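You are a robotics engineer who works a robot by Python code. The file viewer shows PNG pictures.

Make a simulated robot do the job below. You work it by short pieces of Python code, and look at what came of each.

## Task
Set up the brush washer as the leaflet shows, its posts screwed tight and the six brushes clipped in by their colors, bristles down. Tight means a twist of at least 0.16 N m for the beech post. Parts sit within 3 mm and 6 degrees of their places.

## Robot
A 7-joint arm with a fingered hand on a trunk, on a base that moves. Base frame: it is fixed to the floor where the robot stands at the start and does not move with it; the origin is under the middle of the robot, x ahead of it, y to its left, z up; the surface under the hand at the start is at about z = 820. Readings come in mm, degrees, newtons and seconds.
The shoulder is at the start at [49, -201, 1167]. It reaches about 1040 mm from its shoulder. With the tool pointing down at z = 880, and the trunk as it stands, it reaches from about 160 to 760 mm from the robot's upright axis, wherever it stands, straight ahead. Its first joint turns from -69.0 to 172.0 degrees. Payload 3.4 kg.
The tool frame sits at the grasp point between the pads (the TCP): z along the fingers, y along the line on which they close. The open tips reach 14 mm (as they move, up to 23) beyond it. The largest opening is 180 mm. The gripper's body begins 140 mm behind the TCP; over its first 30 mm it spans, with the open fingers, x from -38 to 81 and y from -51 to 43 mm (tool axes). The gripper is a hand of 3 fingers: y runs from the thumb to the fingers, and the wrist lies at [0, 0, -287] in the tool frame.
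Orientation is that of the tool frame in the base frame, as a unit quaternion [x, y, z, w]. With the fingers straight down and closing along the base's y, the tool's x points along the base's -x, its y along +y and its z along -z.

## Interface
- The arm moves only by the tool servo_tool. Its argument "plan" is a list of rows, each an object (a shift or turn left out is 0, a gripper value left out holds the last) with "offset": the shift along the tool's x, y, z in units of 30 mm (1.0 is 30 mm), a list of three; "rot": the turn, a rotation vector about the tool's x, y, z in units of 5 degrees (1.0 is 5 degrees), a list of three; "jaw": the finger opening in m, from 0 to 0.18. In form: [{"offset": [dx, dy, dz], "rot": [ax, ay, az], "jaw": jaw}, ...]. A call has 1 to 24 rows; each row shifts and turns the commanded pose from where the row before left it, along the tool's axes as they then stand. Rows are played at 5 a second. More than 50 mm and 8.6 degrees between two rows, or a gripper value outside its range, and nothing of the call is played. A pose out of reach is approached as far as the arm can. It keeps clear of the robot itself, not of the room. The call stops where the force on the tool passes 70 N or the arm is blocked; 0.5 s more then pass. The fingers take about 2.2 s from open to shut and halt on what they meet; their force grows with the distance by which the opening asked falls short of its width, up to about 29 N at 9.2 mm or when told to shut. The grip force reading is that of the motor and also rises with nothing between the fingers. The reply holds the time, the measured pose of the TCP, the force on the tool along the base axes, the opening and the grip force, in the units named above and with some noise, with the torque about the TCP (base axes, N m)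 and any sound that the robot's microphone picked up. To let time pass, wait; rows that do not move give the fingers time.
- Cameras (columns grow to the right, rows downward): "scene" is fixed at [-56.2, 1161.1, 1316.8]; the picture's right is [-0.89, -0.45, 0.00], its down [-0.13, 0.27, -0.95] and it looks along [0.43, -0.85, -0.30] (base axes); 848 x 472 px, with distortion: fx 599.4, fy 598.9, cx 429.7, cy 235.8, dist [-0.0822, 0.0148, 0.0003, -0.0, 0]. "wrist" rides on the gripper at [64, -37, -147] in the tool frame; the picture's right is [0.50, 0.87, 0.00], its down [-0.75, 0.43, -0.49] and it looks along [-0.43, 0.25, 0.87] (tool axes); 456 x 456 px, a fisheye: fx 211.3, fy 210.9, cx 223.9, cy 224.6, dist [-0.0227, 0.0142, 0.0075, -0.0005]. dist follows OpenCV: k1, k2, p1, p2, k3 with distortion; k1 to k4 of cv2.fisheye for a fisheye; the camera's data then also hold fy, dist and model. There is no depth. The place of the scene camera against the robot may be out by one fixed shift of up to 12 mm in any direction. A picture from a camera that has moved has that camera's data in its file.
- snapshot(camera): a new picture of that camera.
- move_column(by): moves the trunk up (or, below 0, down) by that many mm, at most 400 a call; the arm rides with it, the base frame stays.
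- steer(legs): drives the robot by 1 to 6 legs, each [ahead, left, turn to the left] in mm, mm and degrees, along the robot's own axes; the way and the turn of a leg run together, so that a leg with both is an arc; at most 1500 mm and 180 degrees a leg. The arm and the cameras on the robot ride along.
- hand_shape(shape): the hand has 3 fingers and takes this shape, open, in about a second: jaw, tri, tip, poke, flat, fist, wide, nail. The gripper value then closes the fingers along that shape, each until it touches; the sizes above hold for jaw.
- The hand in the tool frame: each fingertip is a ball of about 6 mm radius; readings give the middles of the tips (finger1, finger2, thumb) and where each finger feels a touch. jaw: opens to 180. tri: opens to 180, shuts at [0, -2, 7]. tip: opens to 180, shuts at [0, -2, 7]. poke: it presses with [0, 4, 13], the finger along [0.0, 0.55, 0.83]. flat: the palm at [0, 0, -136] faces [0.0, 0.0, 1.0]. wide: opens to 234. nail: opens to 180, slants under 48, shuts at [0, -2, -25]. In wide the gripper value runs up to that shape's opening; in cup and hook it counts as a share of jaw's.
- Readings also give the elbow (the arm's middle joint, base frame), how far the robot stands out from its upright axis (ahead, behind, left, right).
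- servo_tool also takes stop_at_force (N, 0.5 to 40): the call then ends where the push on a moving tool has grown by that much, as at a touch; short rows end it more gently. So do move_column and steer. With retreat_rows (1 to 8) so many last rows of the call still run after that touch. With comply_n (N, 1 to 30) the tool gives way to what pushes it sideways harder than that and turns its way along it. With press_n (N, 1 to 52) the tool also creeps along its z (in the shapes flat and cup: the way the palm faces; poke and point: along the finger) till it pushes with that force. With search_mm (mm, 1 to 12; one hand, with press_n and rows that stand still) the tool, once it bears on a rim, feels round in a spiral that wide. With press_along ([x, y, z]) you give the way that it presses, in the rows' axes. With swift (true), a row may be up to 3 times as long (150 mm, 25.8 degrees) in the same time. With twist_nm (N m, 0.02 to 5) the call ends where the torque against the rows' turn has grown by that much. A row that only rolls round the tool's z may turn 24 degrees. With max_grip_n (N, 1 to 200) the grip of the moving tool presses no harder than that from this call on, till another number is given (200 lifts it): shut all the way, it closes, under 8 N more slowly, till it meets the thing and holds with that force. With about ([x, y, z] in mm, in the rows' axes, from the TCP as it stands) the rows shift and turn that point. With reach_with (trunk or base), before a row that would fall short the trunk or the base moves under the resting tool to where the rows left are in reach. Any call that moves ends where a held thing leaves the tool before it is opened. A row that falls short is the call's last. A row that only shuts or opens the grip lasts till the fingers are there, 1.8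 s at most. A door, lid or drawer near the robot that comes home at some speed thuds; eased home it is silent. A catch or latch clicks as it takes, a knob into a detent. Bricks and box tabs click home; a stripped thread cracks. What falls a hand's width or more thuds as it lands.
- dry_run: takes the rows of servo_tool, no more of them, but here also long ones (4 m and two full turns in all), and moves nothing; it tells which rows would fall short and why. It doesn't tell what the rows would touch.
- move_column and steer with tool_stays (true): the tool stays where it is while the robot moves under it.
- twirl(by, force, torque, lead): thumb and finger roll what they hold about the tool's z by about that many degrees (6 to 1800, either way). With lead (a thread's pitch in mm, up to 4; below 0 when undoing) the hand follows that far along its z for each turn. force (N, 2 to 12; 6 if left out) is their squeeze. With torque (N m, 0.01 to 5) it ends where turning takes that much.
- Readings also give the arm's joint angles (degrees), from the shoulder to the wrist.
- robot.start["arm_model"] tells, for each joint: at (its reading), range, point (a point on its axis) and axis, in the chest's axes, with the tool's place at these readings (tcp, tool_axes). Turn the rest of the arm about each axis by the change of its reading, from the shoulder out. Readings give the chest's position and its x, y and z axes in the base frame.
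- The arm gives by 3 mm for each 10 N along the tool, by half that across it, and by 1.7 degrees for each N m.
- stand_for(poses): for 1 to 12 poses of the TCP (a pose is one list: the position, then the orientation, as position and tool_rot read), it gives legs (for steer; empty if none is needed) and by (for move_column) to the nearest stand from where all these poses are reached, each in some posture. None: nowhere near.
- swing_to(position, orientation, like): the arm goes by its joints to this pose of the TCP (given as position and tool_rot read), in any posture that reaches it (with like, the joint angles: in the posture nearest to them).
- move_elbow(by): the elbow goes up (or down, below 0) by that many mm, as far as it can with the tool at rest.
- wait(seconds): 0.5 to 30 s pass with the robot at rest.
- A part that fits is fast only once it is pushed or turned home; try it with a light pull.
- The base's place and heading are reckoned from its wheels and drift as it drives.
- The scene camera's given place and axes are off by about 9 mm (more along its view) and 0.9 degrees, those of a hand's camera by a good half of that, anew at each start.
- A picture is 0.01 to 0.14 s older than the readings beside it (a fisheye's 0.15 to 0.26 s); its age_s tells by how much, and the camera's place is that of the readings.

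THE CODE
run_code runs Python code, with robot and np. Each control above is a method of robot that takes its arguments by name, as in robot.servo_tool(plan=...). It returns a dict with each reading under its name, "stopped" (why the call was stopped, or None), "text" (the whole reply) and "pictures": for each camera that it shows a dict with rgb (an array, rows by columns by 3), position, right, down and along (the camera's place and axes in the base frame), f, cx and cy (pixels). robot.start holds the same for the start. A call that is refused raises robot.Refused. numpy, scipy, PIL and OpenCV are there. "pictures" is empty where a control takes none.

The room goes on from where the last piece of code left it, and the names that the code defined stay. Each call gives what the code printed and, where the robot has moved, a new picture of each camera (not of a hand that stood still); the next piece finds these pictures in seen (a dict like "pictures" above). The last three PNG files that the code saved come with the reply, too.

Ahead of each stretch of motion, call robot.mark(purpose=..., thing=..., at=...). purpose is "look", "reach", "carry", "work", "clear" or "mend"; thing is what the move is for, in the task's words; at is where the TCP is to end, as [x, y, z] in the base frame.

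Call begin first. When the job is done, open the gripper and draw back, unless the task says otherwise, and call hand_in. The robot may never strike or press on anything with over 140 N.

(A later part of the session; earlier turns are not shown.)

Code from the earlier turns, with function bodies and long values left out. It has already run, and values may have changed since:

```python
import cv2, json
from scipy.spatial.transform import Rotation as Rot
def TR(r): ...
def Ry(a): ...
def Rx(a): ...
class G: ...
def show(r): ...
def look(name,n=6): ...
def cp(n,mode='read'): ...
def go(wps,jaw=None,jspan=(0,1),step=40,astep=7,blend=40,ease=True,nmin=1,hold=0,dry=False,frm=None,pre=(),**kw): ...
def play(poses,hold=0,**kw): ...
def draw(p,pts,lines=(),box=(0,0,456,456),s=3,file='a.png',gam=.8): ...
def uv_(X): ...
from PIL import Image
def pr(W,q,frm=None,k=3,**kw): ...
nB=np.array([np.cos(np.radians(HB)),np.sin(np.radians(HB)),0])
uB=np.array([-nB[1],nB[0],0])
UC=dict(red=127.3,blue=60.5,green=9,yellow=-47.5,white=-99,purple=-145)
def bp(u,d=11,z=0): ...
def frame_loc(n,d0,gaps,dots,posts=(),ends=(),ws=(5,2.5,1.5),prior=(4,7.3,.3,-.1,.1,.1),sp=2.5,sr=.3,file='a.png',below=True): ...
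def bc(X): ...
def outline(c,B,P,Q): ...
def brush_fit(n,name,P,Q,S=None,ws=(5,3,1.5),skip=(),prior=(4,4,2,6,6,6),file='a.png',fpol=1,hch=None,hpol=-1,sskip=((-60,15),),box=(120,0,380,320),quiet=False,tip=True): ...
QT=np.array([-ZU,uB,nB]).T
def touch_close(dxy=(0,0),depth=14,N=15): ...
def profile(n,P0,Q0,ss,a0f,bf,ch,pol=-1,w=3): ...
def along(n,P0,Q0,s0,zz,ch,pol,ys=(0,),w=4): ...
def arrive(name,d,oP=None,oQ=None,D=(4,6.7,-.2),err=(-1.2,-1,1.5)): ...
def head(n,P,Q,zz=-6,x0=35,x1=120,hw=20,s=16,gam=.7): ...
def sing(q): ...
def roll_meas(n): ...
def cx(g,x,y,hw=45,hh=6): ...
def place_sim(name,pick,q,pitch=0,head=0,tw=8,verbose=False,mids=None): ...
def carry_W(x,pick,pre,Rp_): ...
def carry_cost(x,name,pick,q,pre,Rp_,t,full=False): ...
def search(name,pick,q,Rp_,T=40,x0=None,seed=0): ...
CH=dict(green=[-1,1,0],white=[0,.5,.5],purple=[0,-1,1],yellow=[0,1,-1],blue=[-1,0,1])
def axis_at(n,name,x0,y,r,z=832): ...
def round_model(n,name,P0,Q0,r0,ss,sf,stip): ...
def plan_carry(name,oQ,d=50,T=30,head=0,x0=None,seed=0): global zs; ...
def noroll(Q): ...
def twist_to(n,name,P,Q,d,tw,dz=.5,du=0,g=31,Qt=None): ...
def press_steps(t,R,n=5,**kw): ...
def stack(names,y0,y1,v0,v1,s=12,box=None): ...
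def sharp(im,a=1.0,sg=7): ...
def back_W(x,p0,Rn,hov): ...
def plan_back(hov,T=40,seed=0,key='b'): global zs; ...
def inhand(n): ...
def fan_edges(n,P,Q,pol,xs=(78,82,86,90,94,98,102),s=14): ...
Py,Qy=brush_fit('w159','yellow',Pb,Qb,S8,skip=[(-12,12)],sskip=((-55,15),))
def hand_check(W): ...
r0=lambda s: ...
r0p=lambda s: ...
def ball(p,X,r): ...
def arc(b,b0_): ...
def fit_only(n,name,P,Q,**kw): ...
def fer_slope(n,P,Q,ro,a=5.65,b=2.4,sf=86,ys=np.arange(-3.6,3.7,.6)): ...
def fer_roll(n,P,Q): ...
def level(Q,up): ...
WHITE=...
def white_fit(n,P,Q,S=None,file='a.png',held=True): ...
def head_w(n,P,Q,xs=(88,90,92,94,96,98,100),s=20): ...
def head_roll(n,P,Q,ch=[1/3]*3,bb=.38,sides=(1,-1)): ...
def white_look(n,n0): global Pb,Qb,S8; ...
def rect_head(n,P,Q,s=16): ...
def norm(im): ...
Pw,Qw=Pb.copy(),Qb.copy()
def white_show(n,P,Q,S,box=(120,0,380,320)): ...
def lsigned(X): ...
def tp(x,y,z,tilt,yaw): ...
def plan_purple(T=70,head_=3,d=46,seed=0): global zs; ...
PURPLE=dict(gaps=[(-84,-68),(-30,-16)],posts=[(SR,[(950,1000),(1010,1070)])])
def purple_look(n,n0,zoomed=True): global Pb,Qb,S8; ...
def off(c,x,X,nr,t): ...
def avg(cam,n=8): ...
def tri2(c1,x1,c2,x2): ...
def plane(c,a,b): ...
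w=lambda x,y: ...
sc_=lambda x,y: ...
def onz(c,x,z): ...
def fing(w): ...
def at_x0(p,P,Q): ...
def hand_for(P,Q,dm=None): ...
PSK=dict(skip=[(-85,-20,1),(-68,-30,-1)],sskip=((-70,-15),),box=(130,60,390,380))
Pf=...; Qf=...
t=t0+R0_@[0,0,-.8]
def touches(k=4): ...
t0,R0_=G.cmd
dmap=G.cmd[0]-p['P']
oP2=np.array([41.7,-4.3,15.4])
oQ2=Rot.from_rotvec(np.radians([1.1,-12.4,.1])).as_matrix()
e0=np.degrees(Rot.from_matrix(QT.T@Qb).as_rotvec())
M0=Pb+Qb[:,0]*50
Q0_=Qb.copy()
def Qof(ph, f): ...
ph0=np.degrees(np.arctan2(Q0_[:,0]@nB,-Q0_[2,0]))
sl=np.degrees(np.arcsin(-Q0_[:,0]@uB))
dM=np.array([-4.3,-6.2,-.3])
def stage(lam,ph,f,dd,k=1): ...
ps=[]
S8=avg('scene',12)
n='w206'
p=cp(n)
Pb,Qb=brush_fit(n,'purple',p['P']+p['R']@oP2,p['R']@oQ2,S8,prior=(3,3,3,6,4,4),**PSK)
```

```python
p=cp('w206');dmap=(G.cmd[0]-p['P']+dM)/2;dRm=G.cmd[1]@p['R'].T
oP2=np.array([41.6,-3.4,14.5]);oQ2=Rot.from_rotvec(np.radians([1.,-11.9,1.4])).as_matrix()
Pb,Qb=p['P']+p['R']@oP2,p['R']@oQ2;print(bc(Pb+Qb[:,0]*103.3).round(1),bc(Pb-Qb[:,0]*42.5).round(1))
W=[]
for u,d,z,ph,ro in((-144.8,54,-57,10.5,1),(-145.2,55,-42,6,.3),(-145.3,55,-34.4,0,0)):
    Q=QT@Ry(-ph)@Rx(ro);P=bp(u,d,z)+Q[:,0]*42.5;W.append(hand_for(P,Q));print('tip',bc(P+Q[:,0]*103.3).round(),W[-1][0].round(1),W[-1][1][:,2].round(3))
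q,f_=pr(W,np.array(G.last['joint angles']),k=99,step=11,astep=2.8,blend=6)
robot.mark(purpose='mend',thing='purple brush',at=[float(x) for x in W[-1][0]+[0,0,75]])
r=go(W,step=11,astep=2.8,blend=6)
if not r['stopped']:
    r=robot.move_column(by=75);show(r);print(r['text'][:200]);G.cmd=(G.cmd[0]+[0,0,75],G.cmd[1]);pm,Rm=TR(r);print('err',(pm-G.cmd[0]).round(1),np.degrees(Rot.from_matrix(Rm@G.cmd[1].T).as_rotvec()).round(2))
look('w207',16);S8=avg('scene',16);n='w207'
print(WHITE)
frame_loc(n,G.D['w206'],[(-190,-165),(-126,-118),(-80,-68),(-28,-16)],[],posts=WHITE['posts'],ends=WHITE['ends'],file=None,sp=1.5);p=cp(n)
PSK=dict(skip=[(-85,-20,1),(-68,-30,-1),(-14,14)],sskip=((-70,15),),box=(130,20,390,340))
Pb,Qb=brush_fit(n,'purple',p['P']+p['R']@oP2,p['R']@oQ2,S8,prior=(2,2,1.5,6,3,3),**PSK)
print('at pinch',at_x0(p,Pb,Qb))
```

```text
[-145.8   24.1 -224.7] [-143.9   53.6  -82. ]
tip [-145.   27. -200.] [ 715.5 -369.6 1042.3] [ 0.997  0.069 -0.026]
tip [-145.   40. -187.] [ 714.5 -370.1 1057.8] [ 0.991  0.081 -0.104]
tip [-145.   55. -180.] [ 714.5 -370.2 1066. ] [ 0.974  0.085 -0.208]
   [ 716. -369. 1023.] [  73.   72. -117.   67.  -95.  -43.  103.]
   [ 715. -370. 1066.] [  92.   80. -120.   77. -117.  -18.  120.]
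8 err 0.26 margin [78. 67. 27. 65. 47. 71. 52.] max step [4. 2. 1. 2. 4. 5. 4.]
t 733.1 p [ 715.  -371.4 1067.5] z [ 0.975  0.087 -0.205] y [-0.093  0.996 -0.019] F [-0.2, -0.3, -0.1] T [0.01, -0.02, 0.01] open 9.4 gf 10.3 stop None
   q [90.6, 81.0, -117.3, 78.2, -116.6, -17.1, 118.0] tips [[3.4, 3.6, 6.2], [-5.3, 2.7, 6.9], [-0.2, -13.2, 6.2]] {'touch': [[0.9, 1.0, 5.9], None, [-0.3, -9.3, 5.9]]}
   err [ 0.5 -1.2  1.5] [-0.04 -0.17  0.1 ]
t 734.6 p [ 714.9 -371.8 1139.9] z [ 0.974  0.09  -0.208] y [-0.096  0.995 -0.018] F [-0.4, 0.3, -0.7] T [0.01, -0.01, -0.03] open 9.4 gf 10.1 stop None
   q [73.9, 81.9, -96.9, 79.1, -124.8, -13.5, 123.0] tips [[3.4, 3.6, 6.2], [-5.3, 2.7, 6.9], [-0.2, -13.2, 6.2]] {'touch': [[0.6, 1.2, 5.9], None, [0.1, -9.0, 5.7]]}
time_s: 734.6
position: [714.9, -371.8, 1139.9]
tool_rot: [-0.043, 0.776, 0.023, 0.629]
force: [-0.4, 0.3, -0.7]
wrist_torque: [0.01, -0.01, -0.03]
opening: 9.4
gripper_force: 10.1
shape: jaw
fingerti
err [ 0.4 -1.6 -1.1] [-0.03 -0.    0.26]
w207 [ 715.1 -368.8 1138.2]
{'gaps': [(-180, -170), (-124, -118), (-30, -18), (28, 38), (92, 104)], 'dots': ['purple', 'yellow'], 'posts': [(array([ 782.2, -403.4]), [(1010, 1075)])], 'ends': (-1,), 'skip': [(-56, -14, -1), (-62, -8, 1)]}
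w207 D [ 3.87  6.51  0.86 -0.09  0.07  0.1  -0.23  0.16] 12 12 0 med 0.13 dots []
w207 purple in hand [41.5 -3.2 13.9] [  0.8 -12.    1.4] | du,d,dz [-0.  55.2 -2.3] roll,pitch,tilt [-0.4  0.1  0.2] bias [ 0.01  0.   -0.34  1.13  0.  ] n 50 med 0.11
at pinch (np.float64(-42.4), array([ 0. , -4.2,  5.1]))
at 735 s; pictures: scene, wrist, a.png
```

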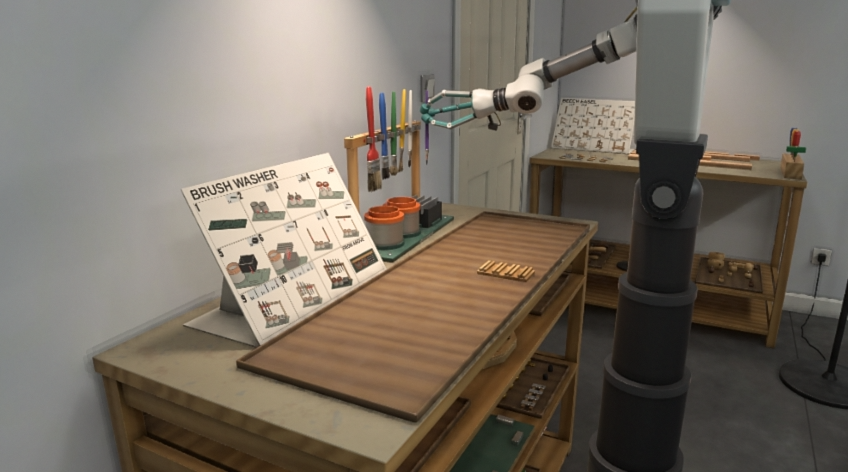

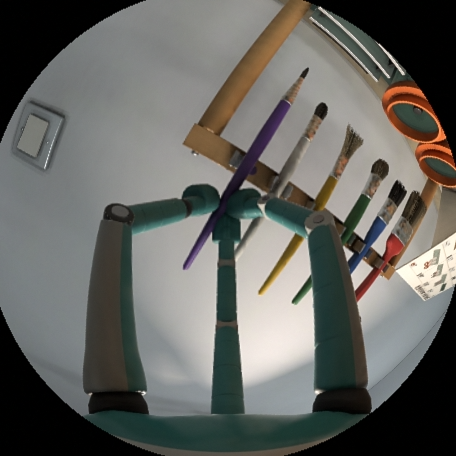

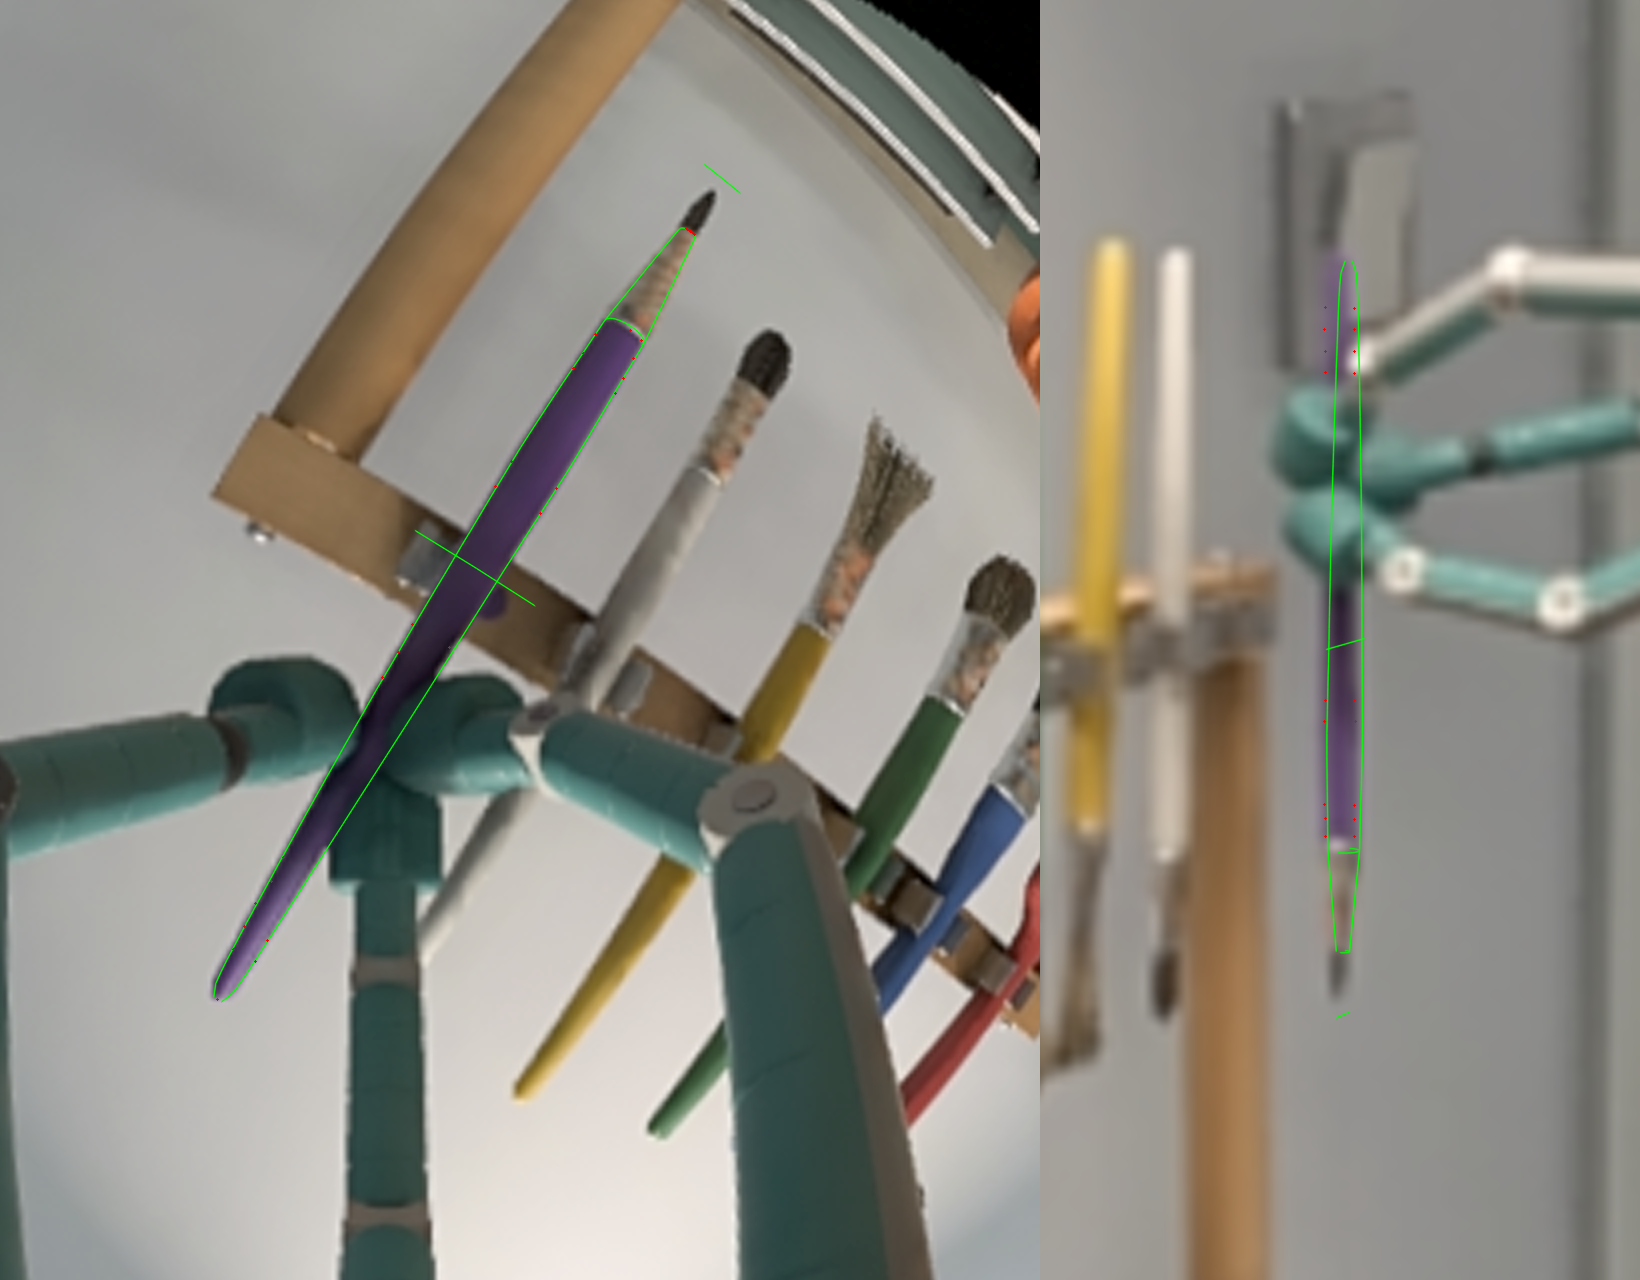

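```python
oP2,oQ2=G.oP.copy(),G.oQ.copy()
t0,R0_=G.cmd;t=t0+nB*17.5+[0,0,.2]
robot.mark(purpose='carry',thing='purple brush',at=[float(x) for x in t+nB*16.5])
r=go([(t,R0_)],step=6,hold=2)
PW=dict(gaps=[(-195,-165),(-126,-118),(-80,-68),(-28,-16)],posts=WHITE['posts'],ends=WHITE['ends'])
def purple_look2(n,n0):
    global Pb,Qb,S8
    look(n,16);S8=avg('scene',16)
    frame_loc(n,G.D[n0],PW['gaps'],[],posts=PW['posts'],ends=PW['ends'],file=None,sp=1.2);p=cp(n)
    print('white ferrule end',along(n,Pw,Qw,86,-2.2,[1/3]*3,-1,(-2,0,2)),'white end',along(n,Pw,Qw,106,0,[1/3]*3,1,(-1,0,1)),'yellow ferrule top',along(n,Py,Qy,44.6,-5.5,CH['yellow'],-1,(-2,-1,0)))
    Pb,Qb=brush_fit(n,'purple',p['P']+p['R']@oP2,p['R']@oQ2,S8,prior=(2,2,1.5,6,3,3),**PSK)
    print('at pinch',at_x0(p,Pb,Qb),'tip at',along(n,Pb,Qb,102,0,[1/3]*3,1,(0,)))
    L=[[bp(u,d,z) for u in np.linspace(-200,60,30)] for d,z in((11,11),(11,-11))]+[[bp(-200,d,z) for d,z in((11,11),(11,-11))]]+[[bp(UC['purple']+sg*10.2,30,z) for z in(-7,7)] for sg in(1,-1)]
    L+=[[Pb+Qb@[s_,y,0] for y in(-7,7)] for s_ in(-1.9,103.3,-107)]
    draw(p,[],L,box=(150,40,350,280),s=6,file='b.png')
purple_look2('w208','w207')
```

```text
t 736.1 p [ 732.2 -369.4 1141.9] z [ 0.975  0.087 -0.206] y [-0.093  0.996 -0.019] F [0.2, 1.3, 0.3] T [-0.02, -0.02, 0.02] open 9.4 gf 10.4 stop None
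   q [75.3, 79.6, -97.4, 76.7, -127.2, -12.9, 125.8] tips [[3.4, 3.6, 6.2], [-5.3, 2.7, 6.9], [-0.2, -13.2, 6.2]] {'mean force': [-0.35, -0.17, -0.28], 'touch': [[0.9, 1.4, 6.0], None, [-0.2, -9.7, 5.8]]}
   err [ 0.2 -0.4  0.7] [-0.05 -0.1   0.1 ]
w208 [ 732.4 -368.2 1139.2]
w208 D [ 3.9   6.16  0.69 -0.13  0.08  0.09 -0.28  0.2 ] 13 12 0 med 0.08 dots []
white ferrule end [86.4 86.8 86.9] white end [106.4 107.  107. ] yellow ferrule top [44.4 44.6 44.4]
w208 purple in hand [40.7 -3.7 13.6] [  1.1 -11.2   0.9] | du,d,dz [-0.7 37.9 -0.1] roll,pitch,tilt [-0.   0.8 -0.4] bias [-0.03 -0.    0.99  2.1   0.  ] n 50 med 0.08
at pinch (np.float64(-41.5), array([ 0. , -4.2,  5.5])) tip at [102.2]
at 736 s; pictures: scene, wrist, a.png, b.png
```

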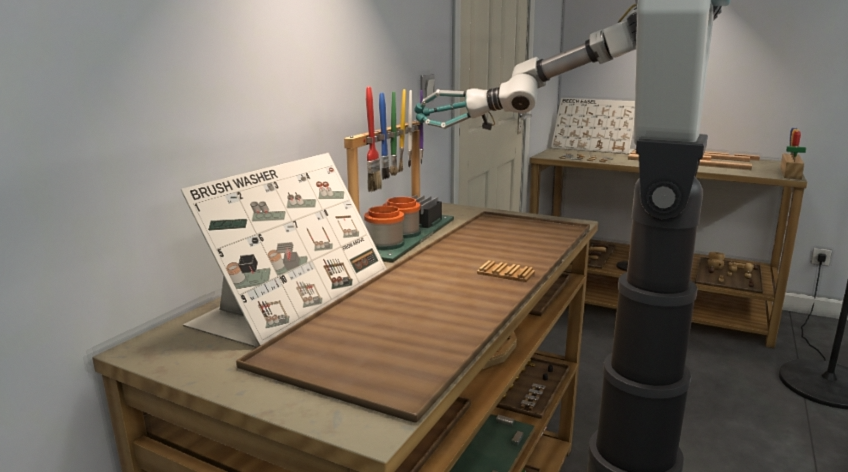

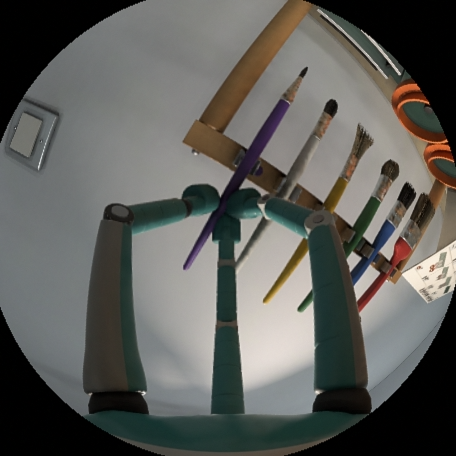

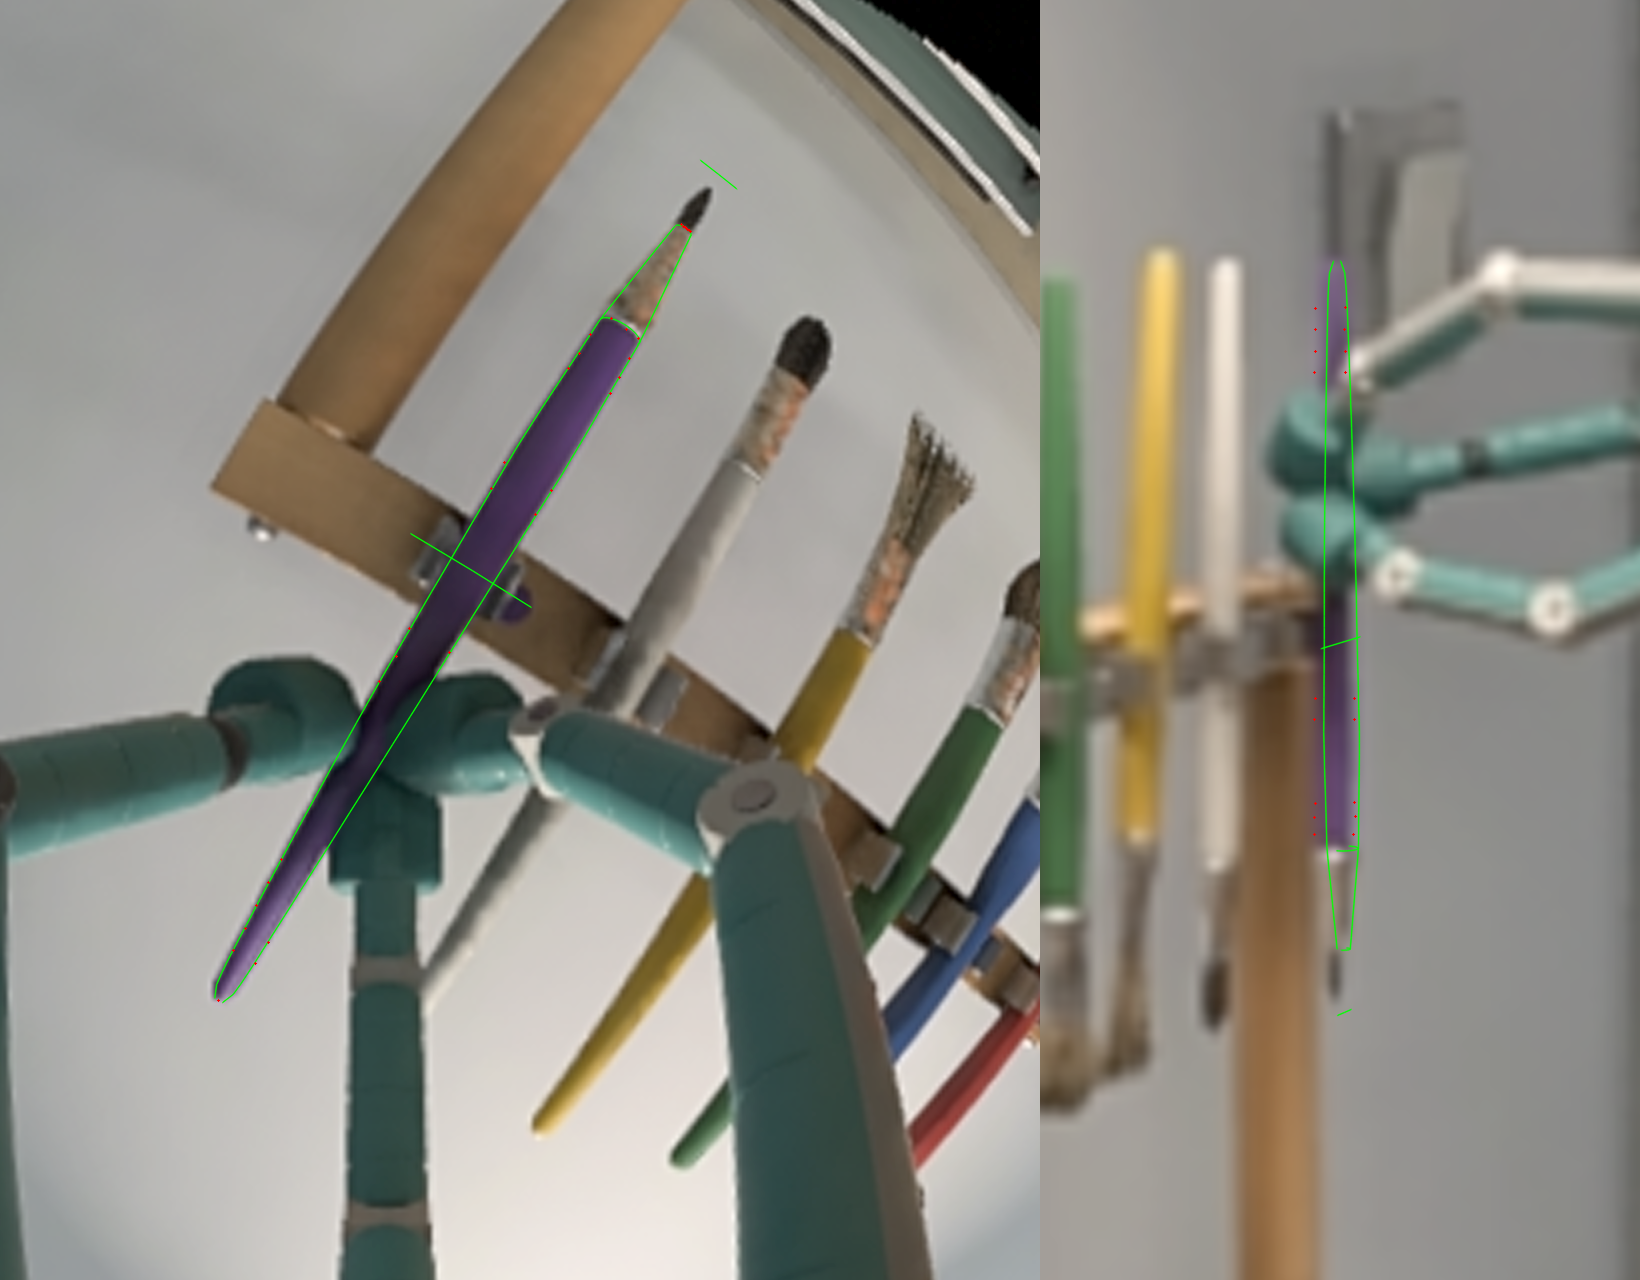

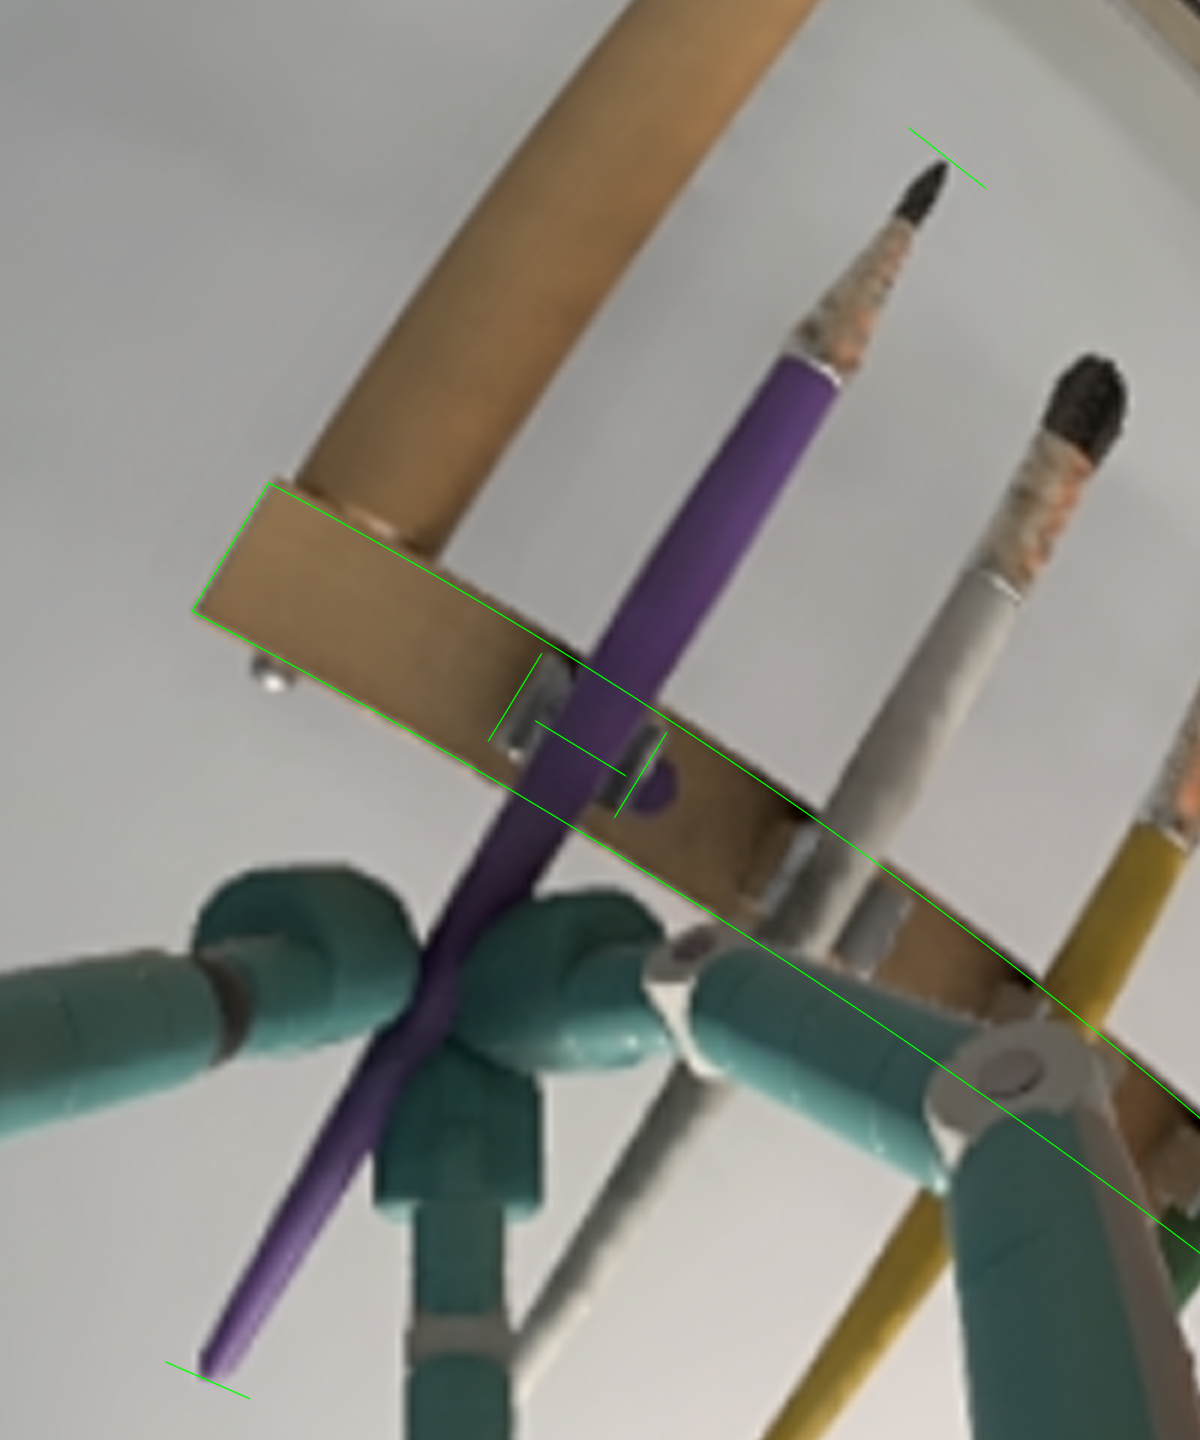

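```python
oP2,oQ2=G.oP.copy(),G.oQ.copy()
t0,R0_=G.cmd;t=t0+nB*1.8+uB*.9+[0,0,-2.0]
r=play([(t0+(t-t0)*.55,R0_,None),(t,R0_,None)],hold=2)
purple_look2('w209','w208')
```

```text
t 737.2 p [ 734.2 -366.7 1139.5] z [ 0.975  0.084 -0.208] y [-0.09   0.996 -0.019] F [0.1, 0.1, 0.2] T [-0.03, -0.04, 0.04] open 9.4 gf 10.4 stop None
   q [74.7, 79.3, -97.0, 76.4, -126.5, -13.0, 125.0] tips [[3.4, 3.6, 6.2], [-5.3, 2.7, 6.9], [-0.2, -13.2, 6.2]] {'mean force': [0.01, -0.01, -0.2], 'touch': [[0.2, 1.4, 6.3], None, [0.0, -9.3, 5.3]]}
   err [0.5 1.3 0.3] [-0.07 -0.01 -0.06]
w209 [ 734.3 -366.7 1138.5]
w209 D [ 3.92  4.79  0.13 -0.14  0.11  0.02 -0.21  0.09] 13 12 0 med 0.11 dots []
white ferrule end [86.5 86.8 86.9] white end [106.4 106.6 106.4] yellow ferrule top [44.2 44.5 44.3]
w209 purple in hand [40.7 -3.6 13.7] [  3.5 -11.2   1.1] | du,d,dz [-0.1 35.9 -2.3] roll,pitch,tilt [ 2.4  0.8 -0.5] bias [-0.03  0.   -0.38  1.47  0.  ] n 50 med 0.09
at pinch (np.float64(-41.5), array([ 0. , -4.2,  5.6])) tip at [102.2]
at 737 s; pictures: scene, wrist, a.png, b.png
```

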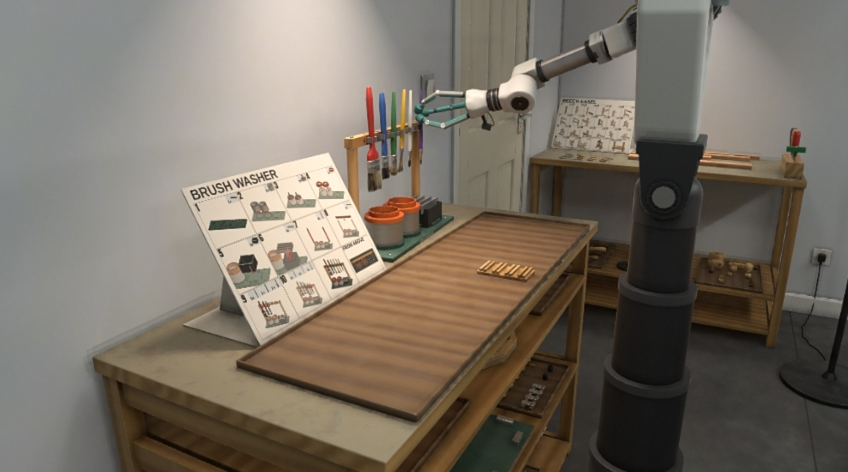

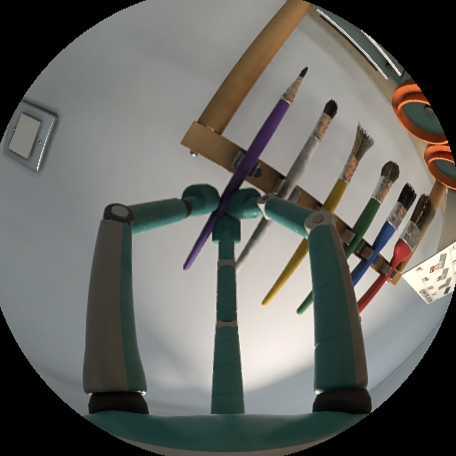

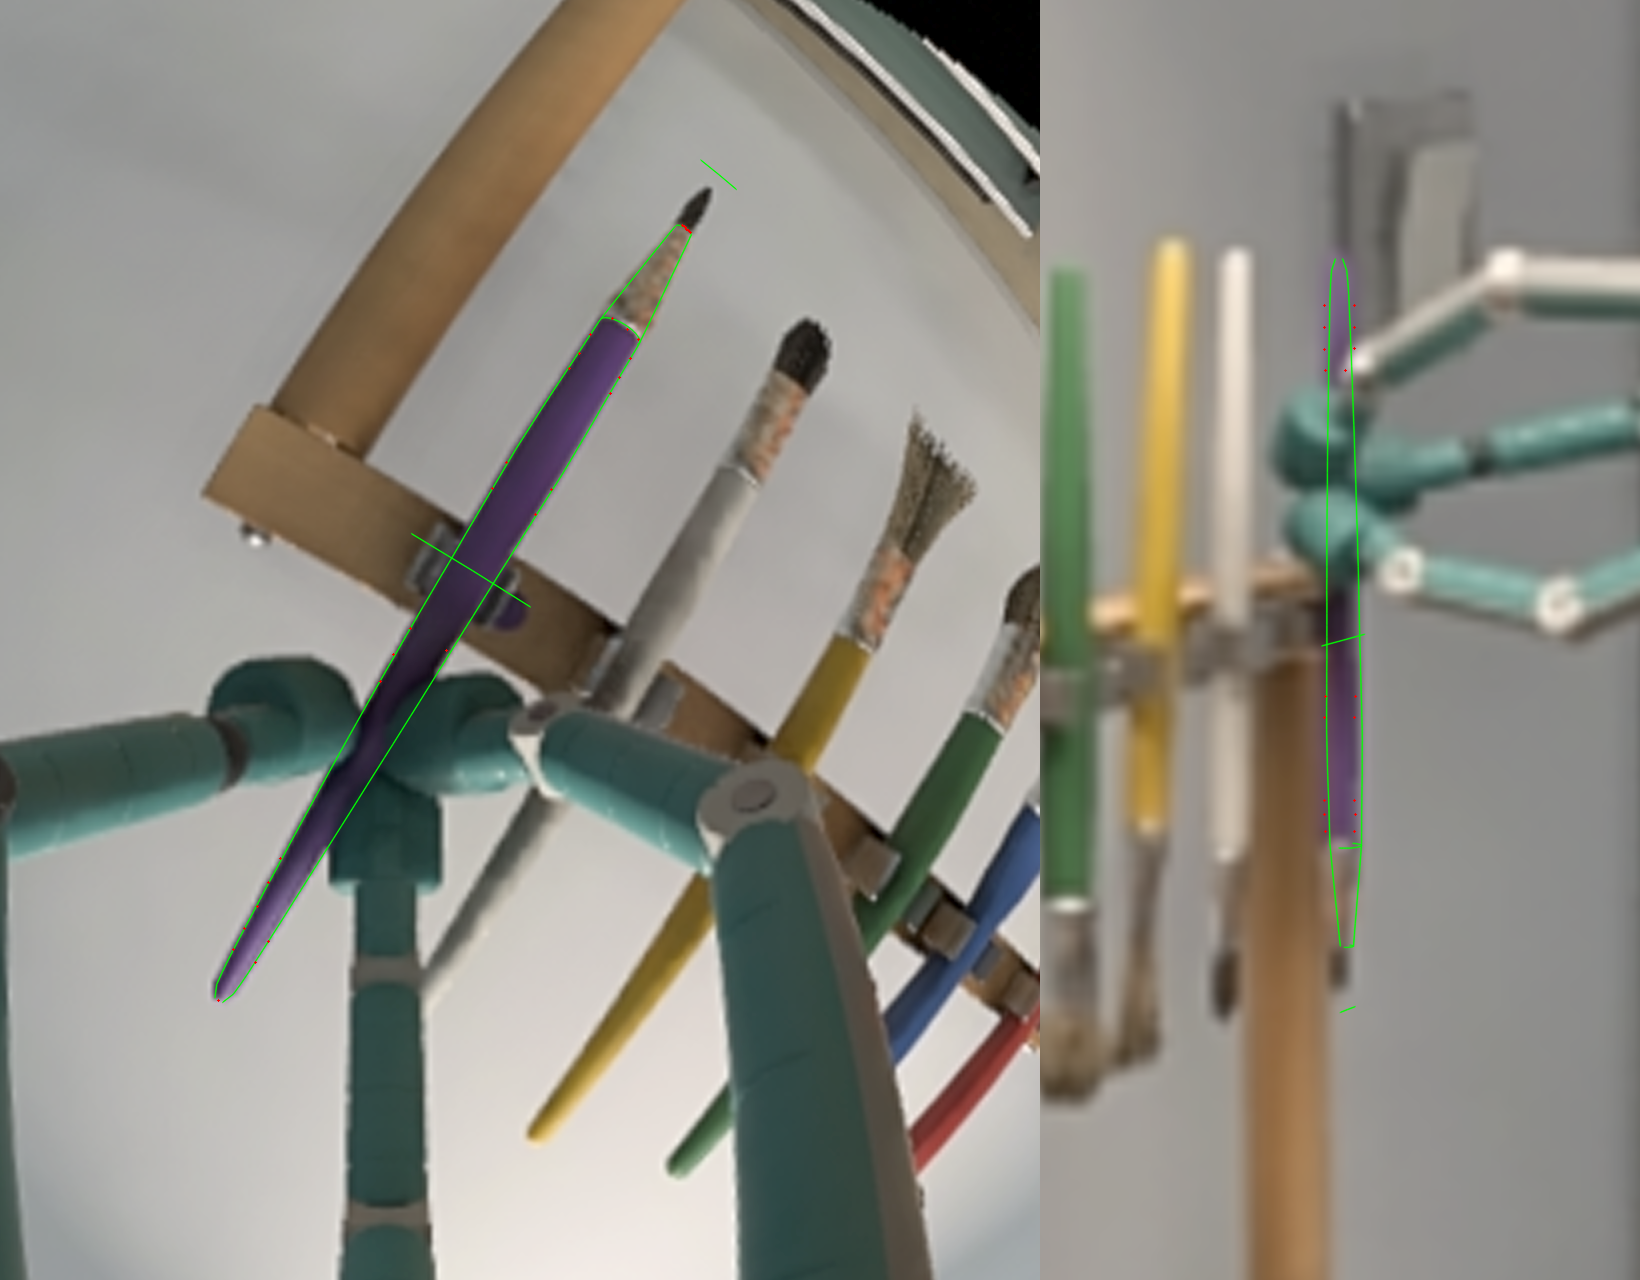

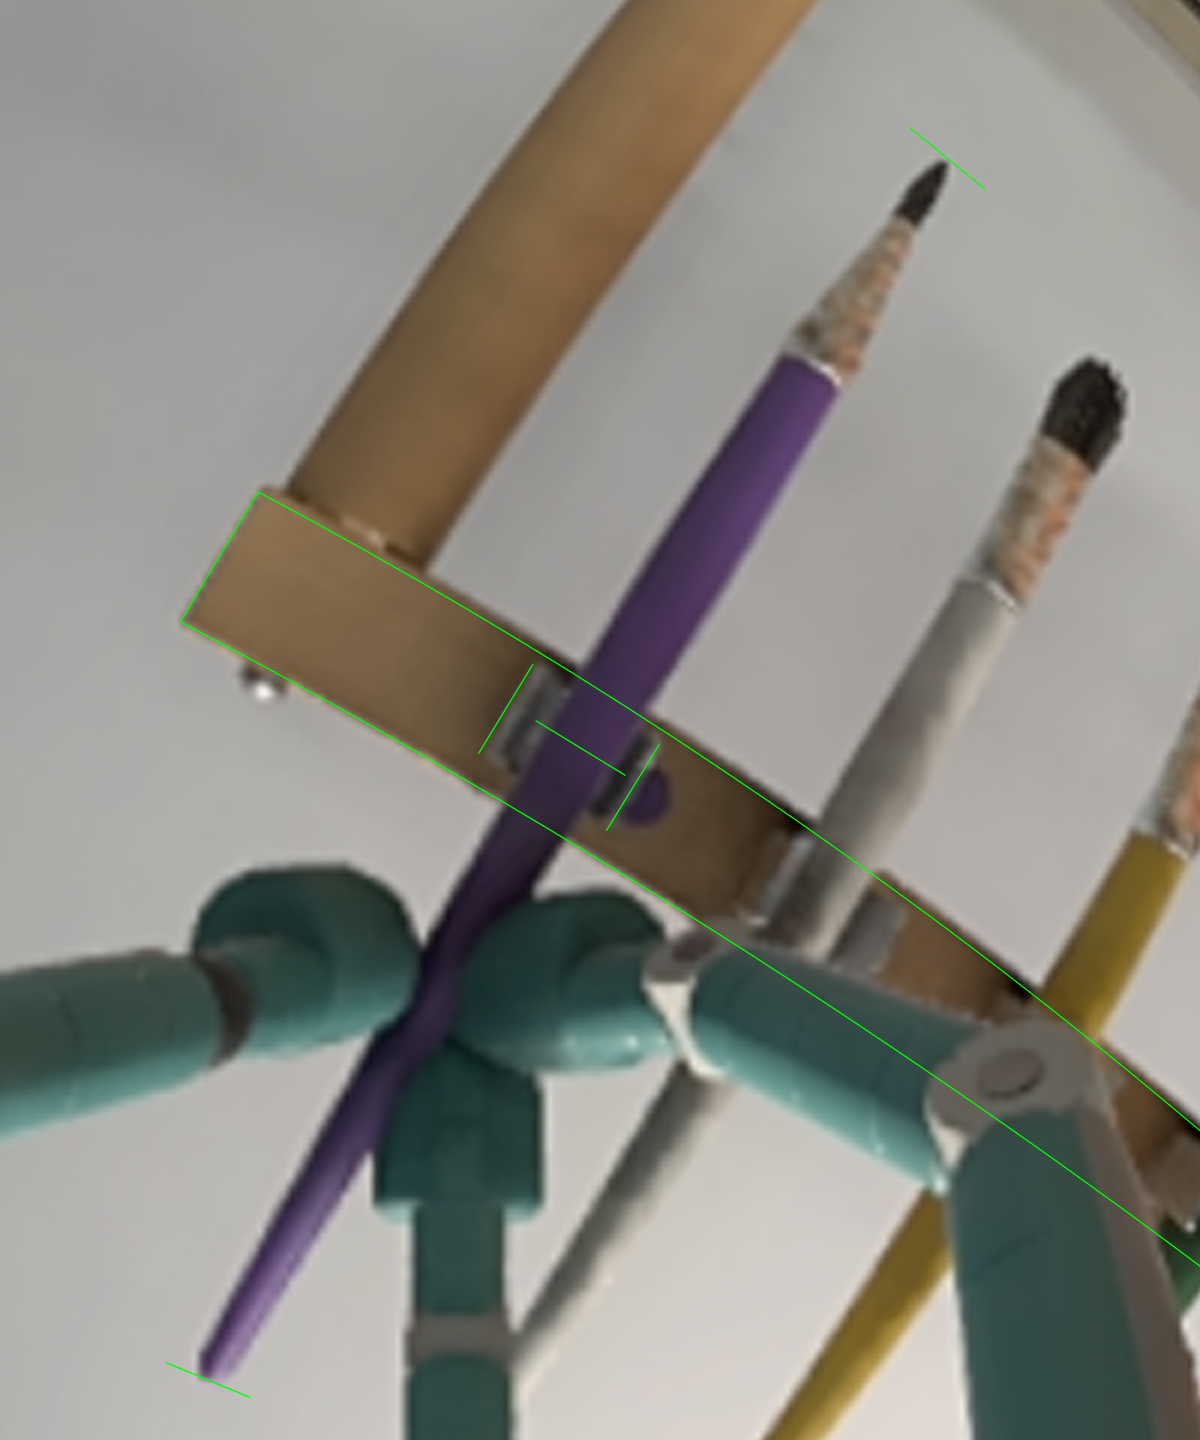

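```python
t0=G.cmd[0].copy();R=G.cmd[1];off_=uB*.2+np.array([0,0,.1])
robot.mark(purpose='work',thing='purple brush',at=[float(x) for x in t0+nB*15+off_])
ps=[(t0+nB*s+off_*min(1,s/5),R,None) for s in (3,6,9,11.3,12.9,14.1,14.9)]
r=play(ps,hold=3,stop_at_force=3.5)
print(r.get('heard'))
purple_look2('w210','w209')
```

```text
t 739.4 p [ 750.7 -366.9 1139.3] z [ 0.974  0.087 -0.208] y [-0.093  0.996 -0.019] F [0.1, 0.1, -0.6] T [0.0, 0.04, -0.03] open 9.4 gf 9.7 stop None
   q [76.3, 77.1, -98.0, 74.0, -128.7, -12.6, 127.8] tips [[3.4, 3.6, 6.2], [-5.3, 2.7, 6.9], [-0.2, -13.2, 6.2]] {'mean force': [0.06, -0.12, -0.36], 'touch': [[1.6, 1.6, 6.6], None, [0.6, -8.7, 5.3]]}
   err [ 2.1 -0.2  0. ] [-0.05 -0.01  0.1 ]
None
w210 [ 751.6 -366.5 1139.5]
w210 D [ 3.74  6.09  0.3   0.09  0.13  0.1  -0.27  0.1 ] 16 12 0 med 0.1 dots []
white ferrule end [85.6 85.7 85.8] white end [105.3 105.7 105.9] yellow ferrule top [43.3 43.6 43.3]
w210 purple in hand [41.4 -3.5 12.3] [ 0.9 -9.8  1.2] | du,d,dz [ 0.3 20.5 -2.1] roll,pitch,tilt [-0.3  2.3  0. ] bias [-0.04 -0.    1.05  1.07  0.  ] n 50 med 0.12
at pinch (np.float64(-42.1), array([ 0. , -4.3,  5.2])) tip at [102.1]
at 739 s; pictures: scene, wrist, a.png, b.png
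```

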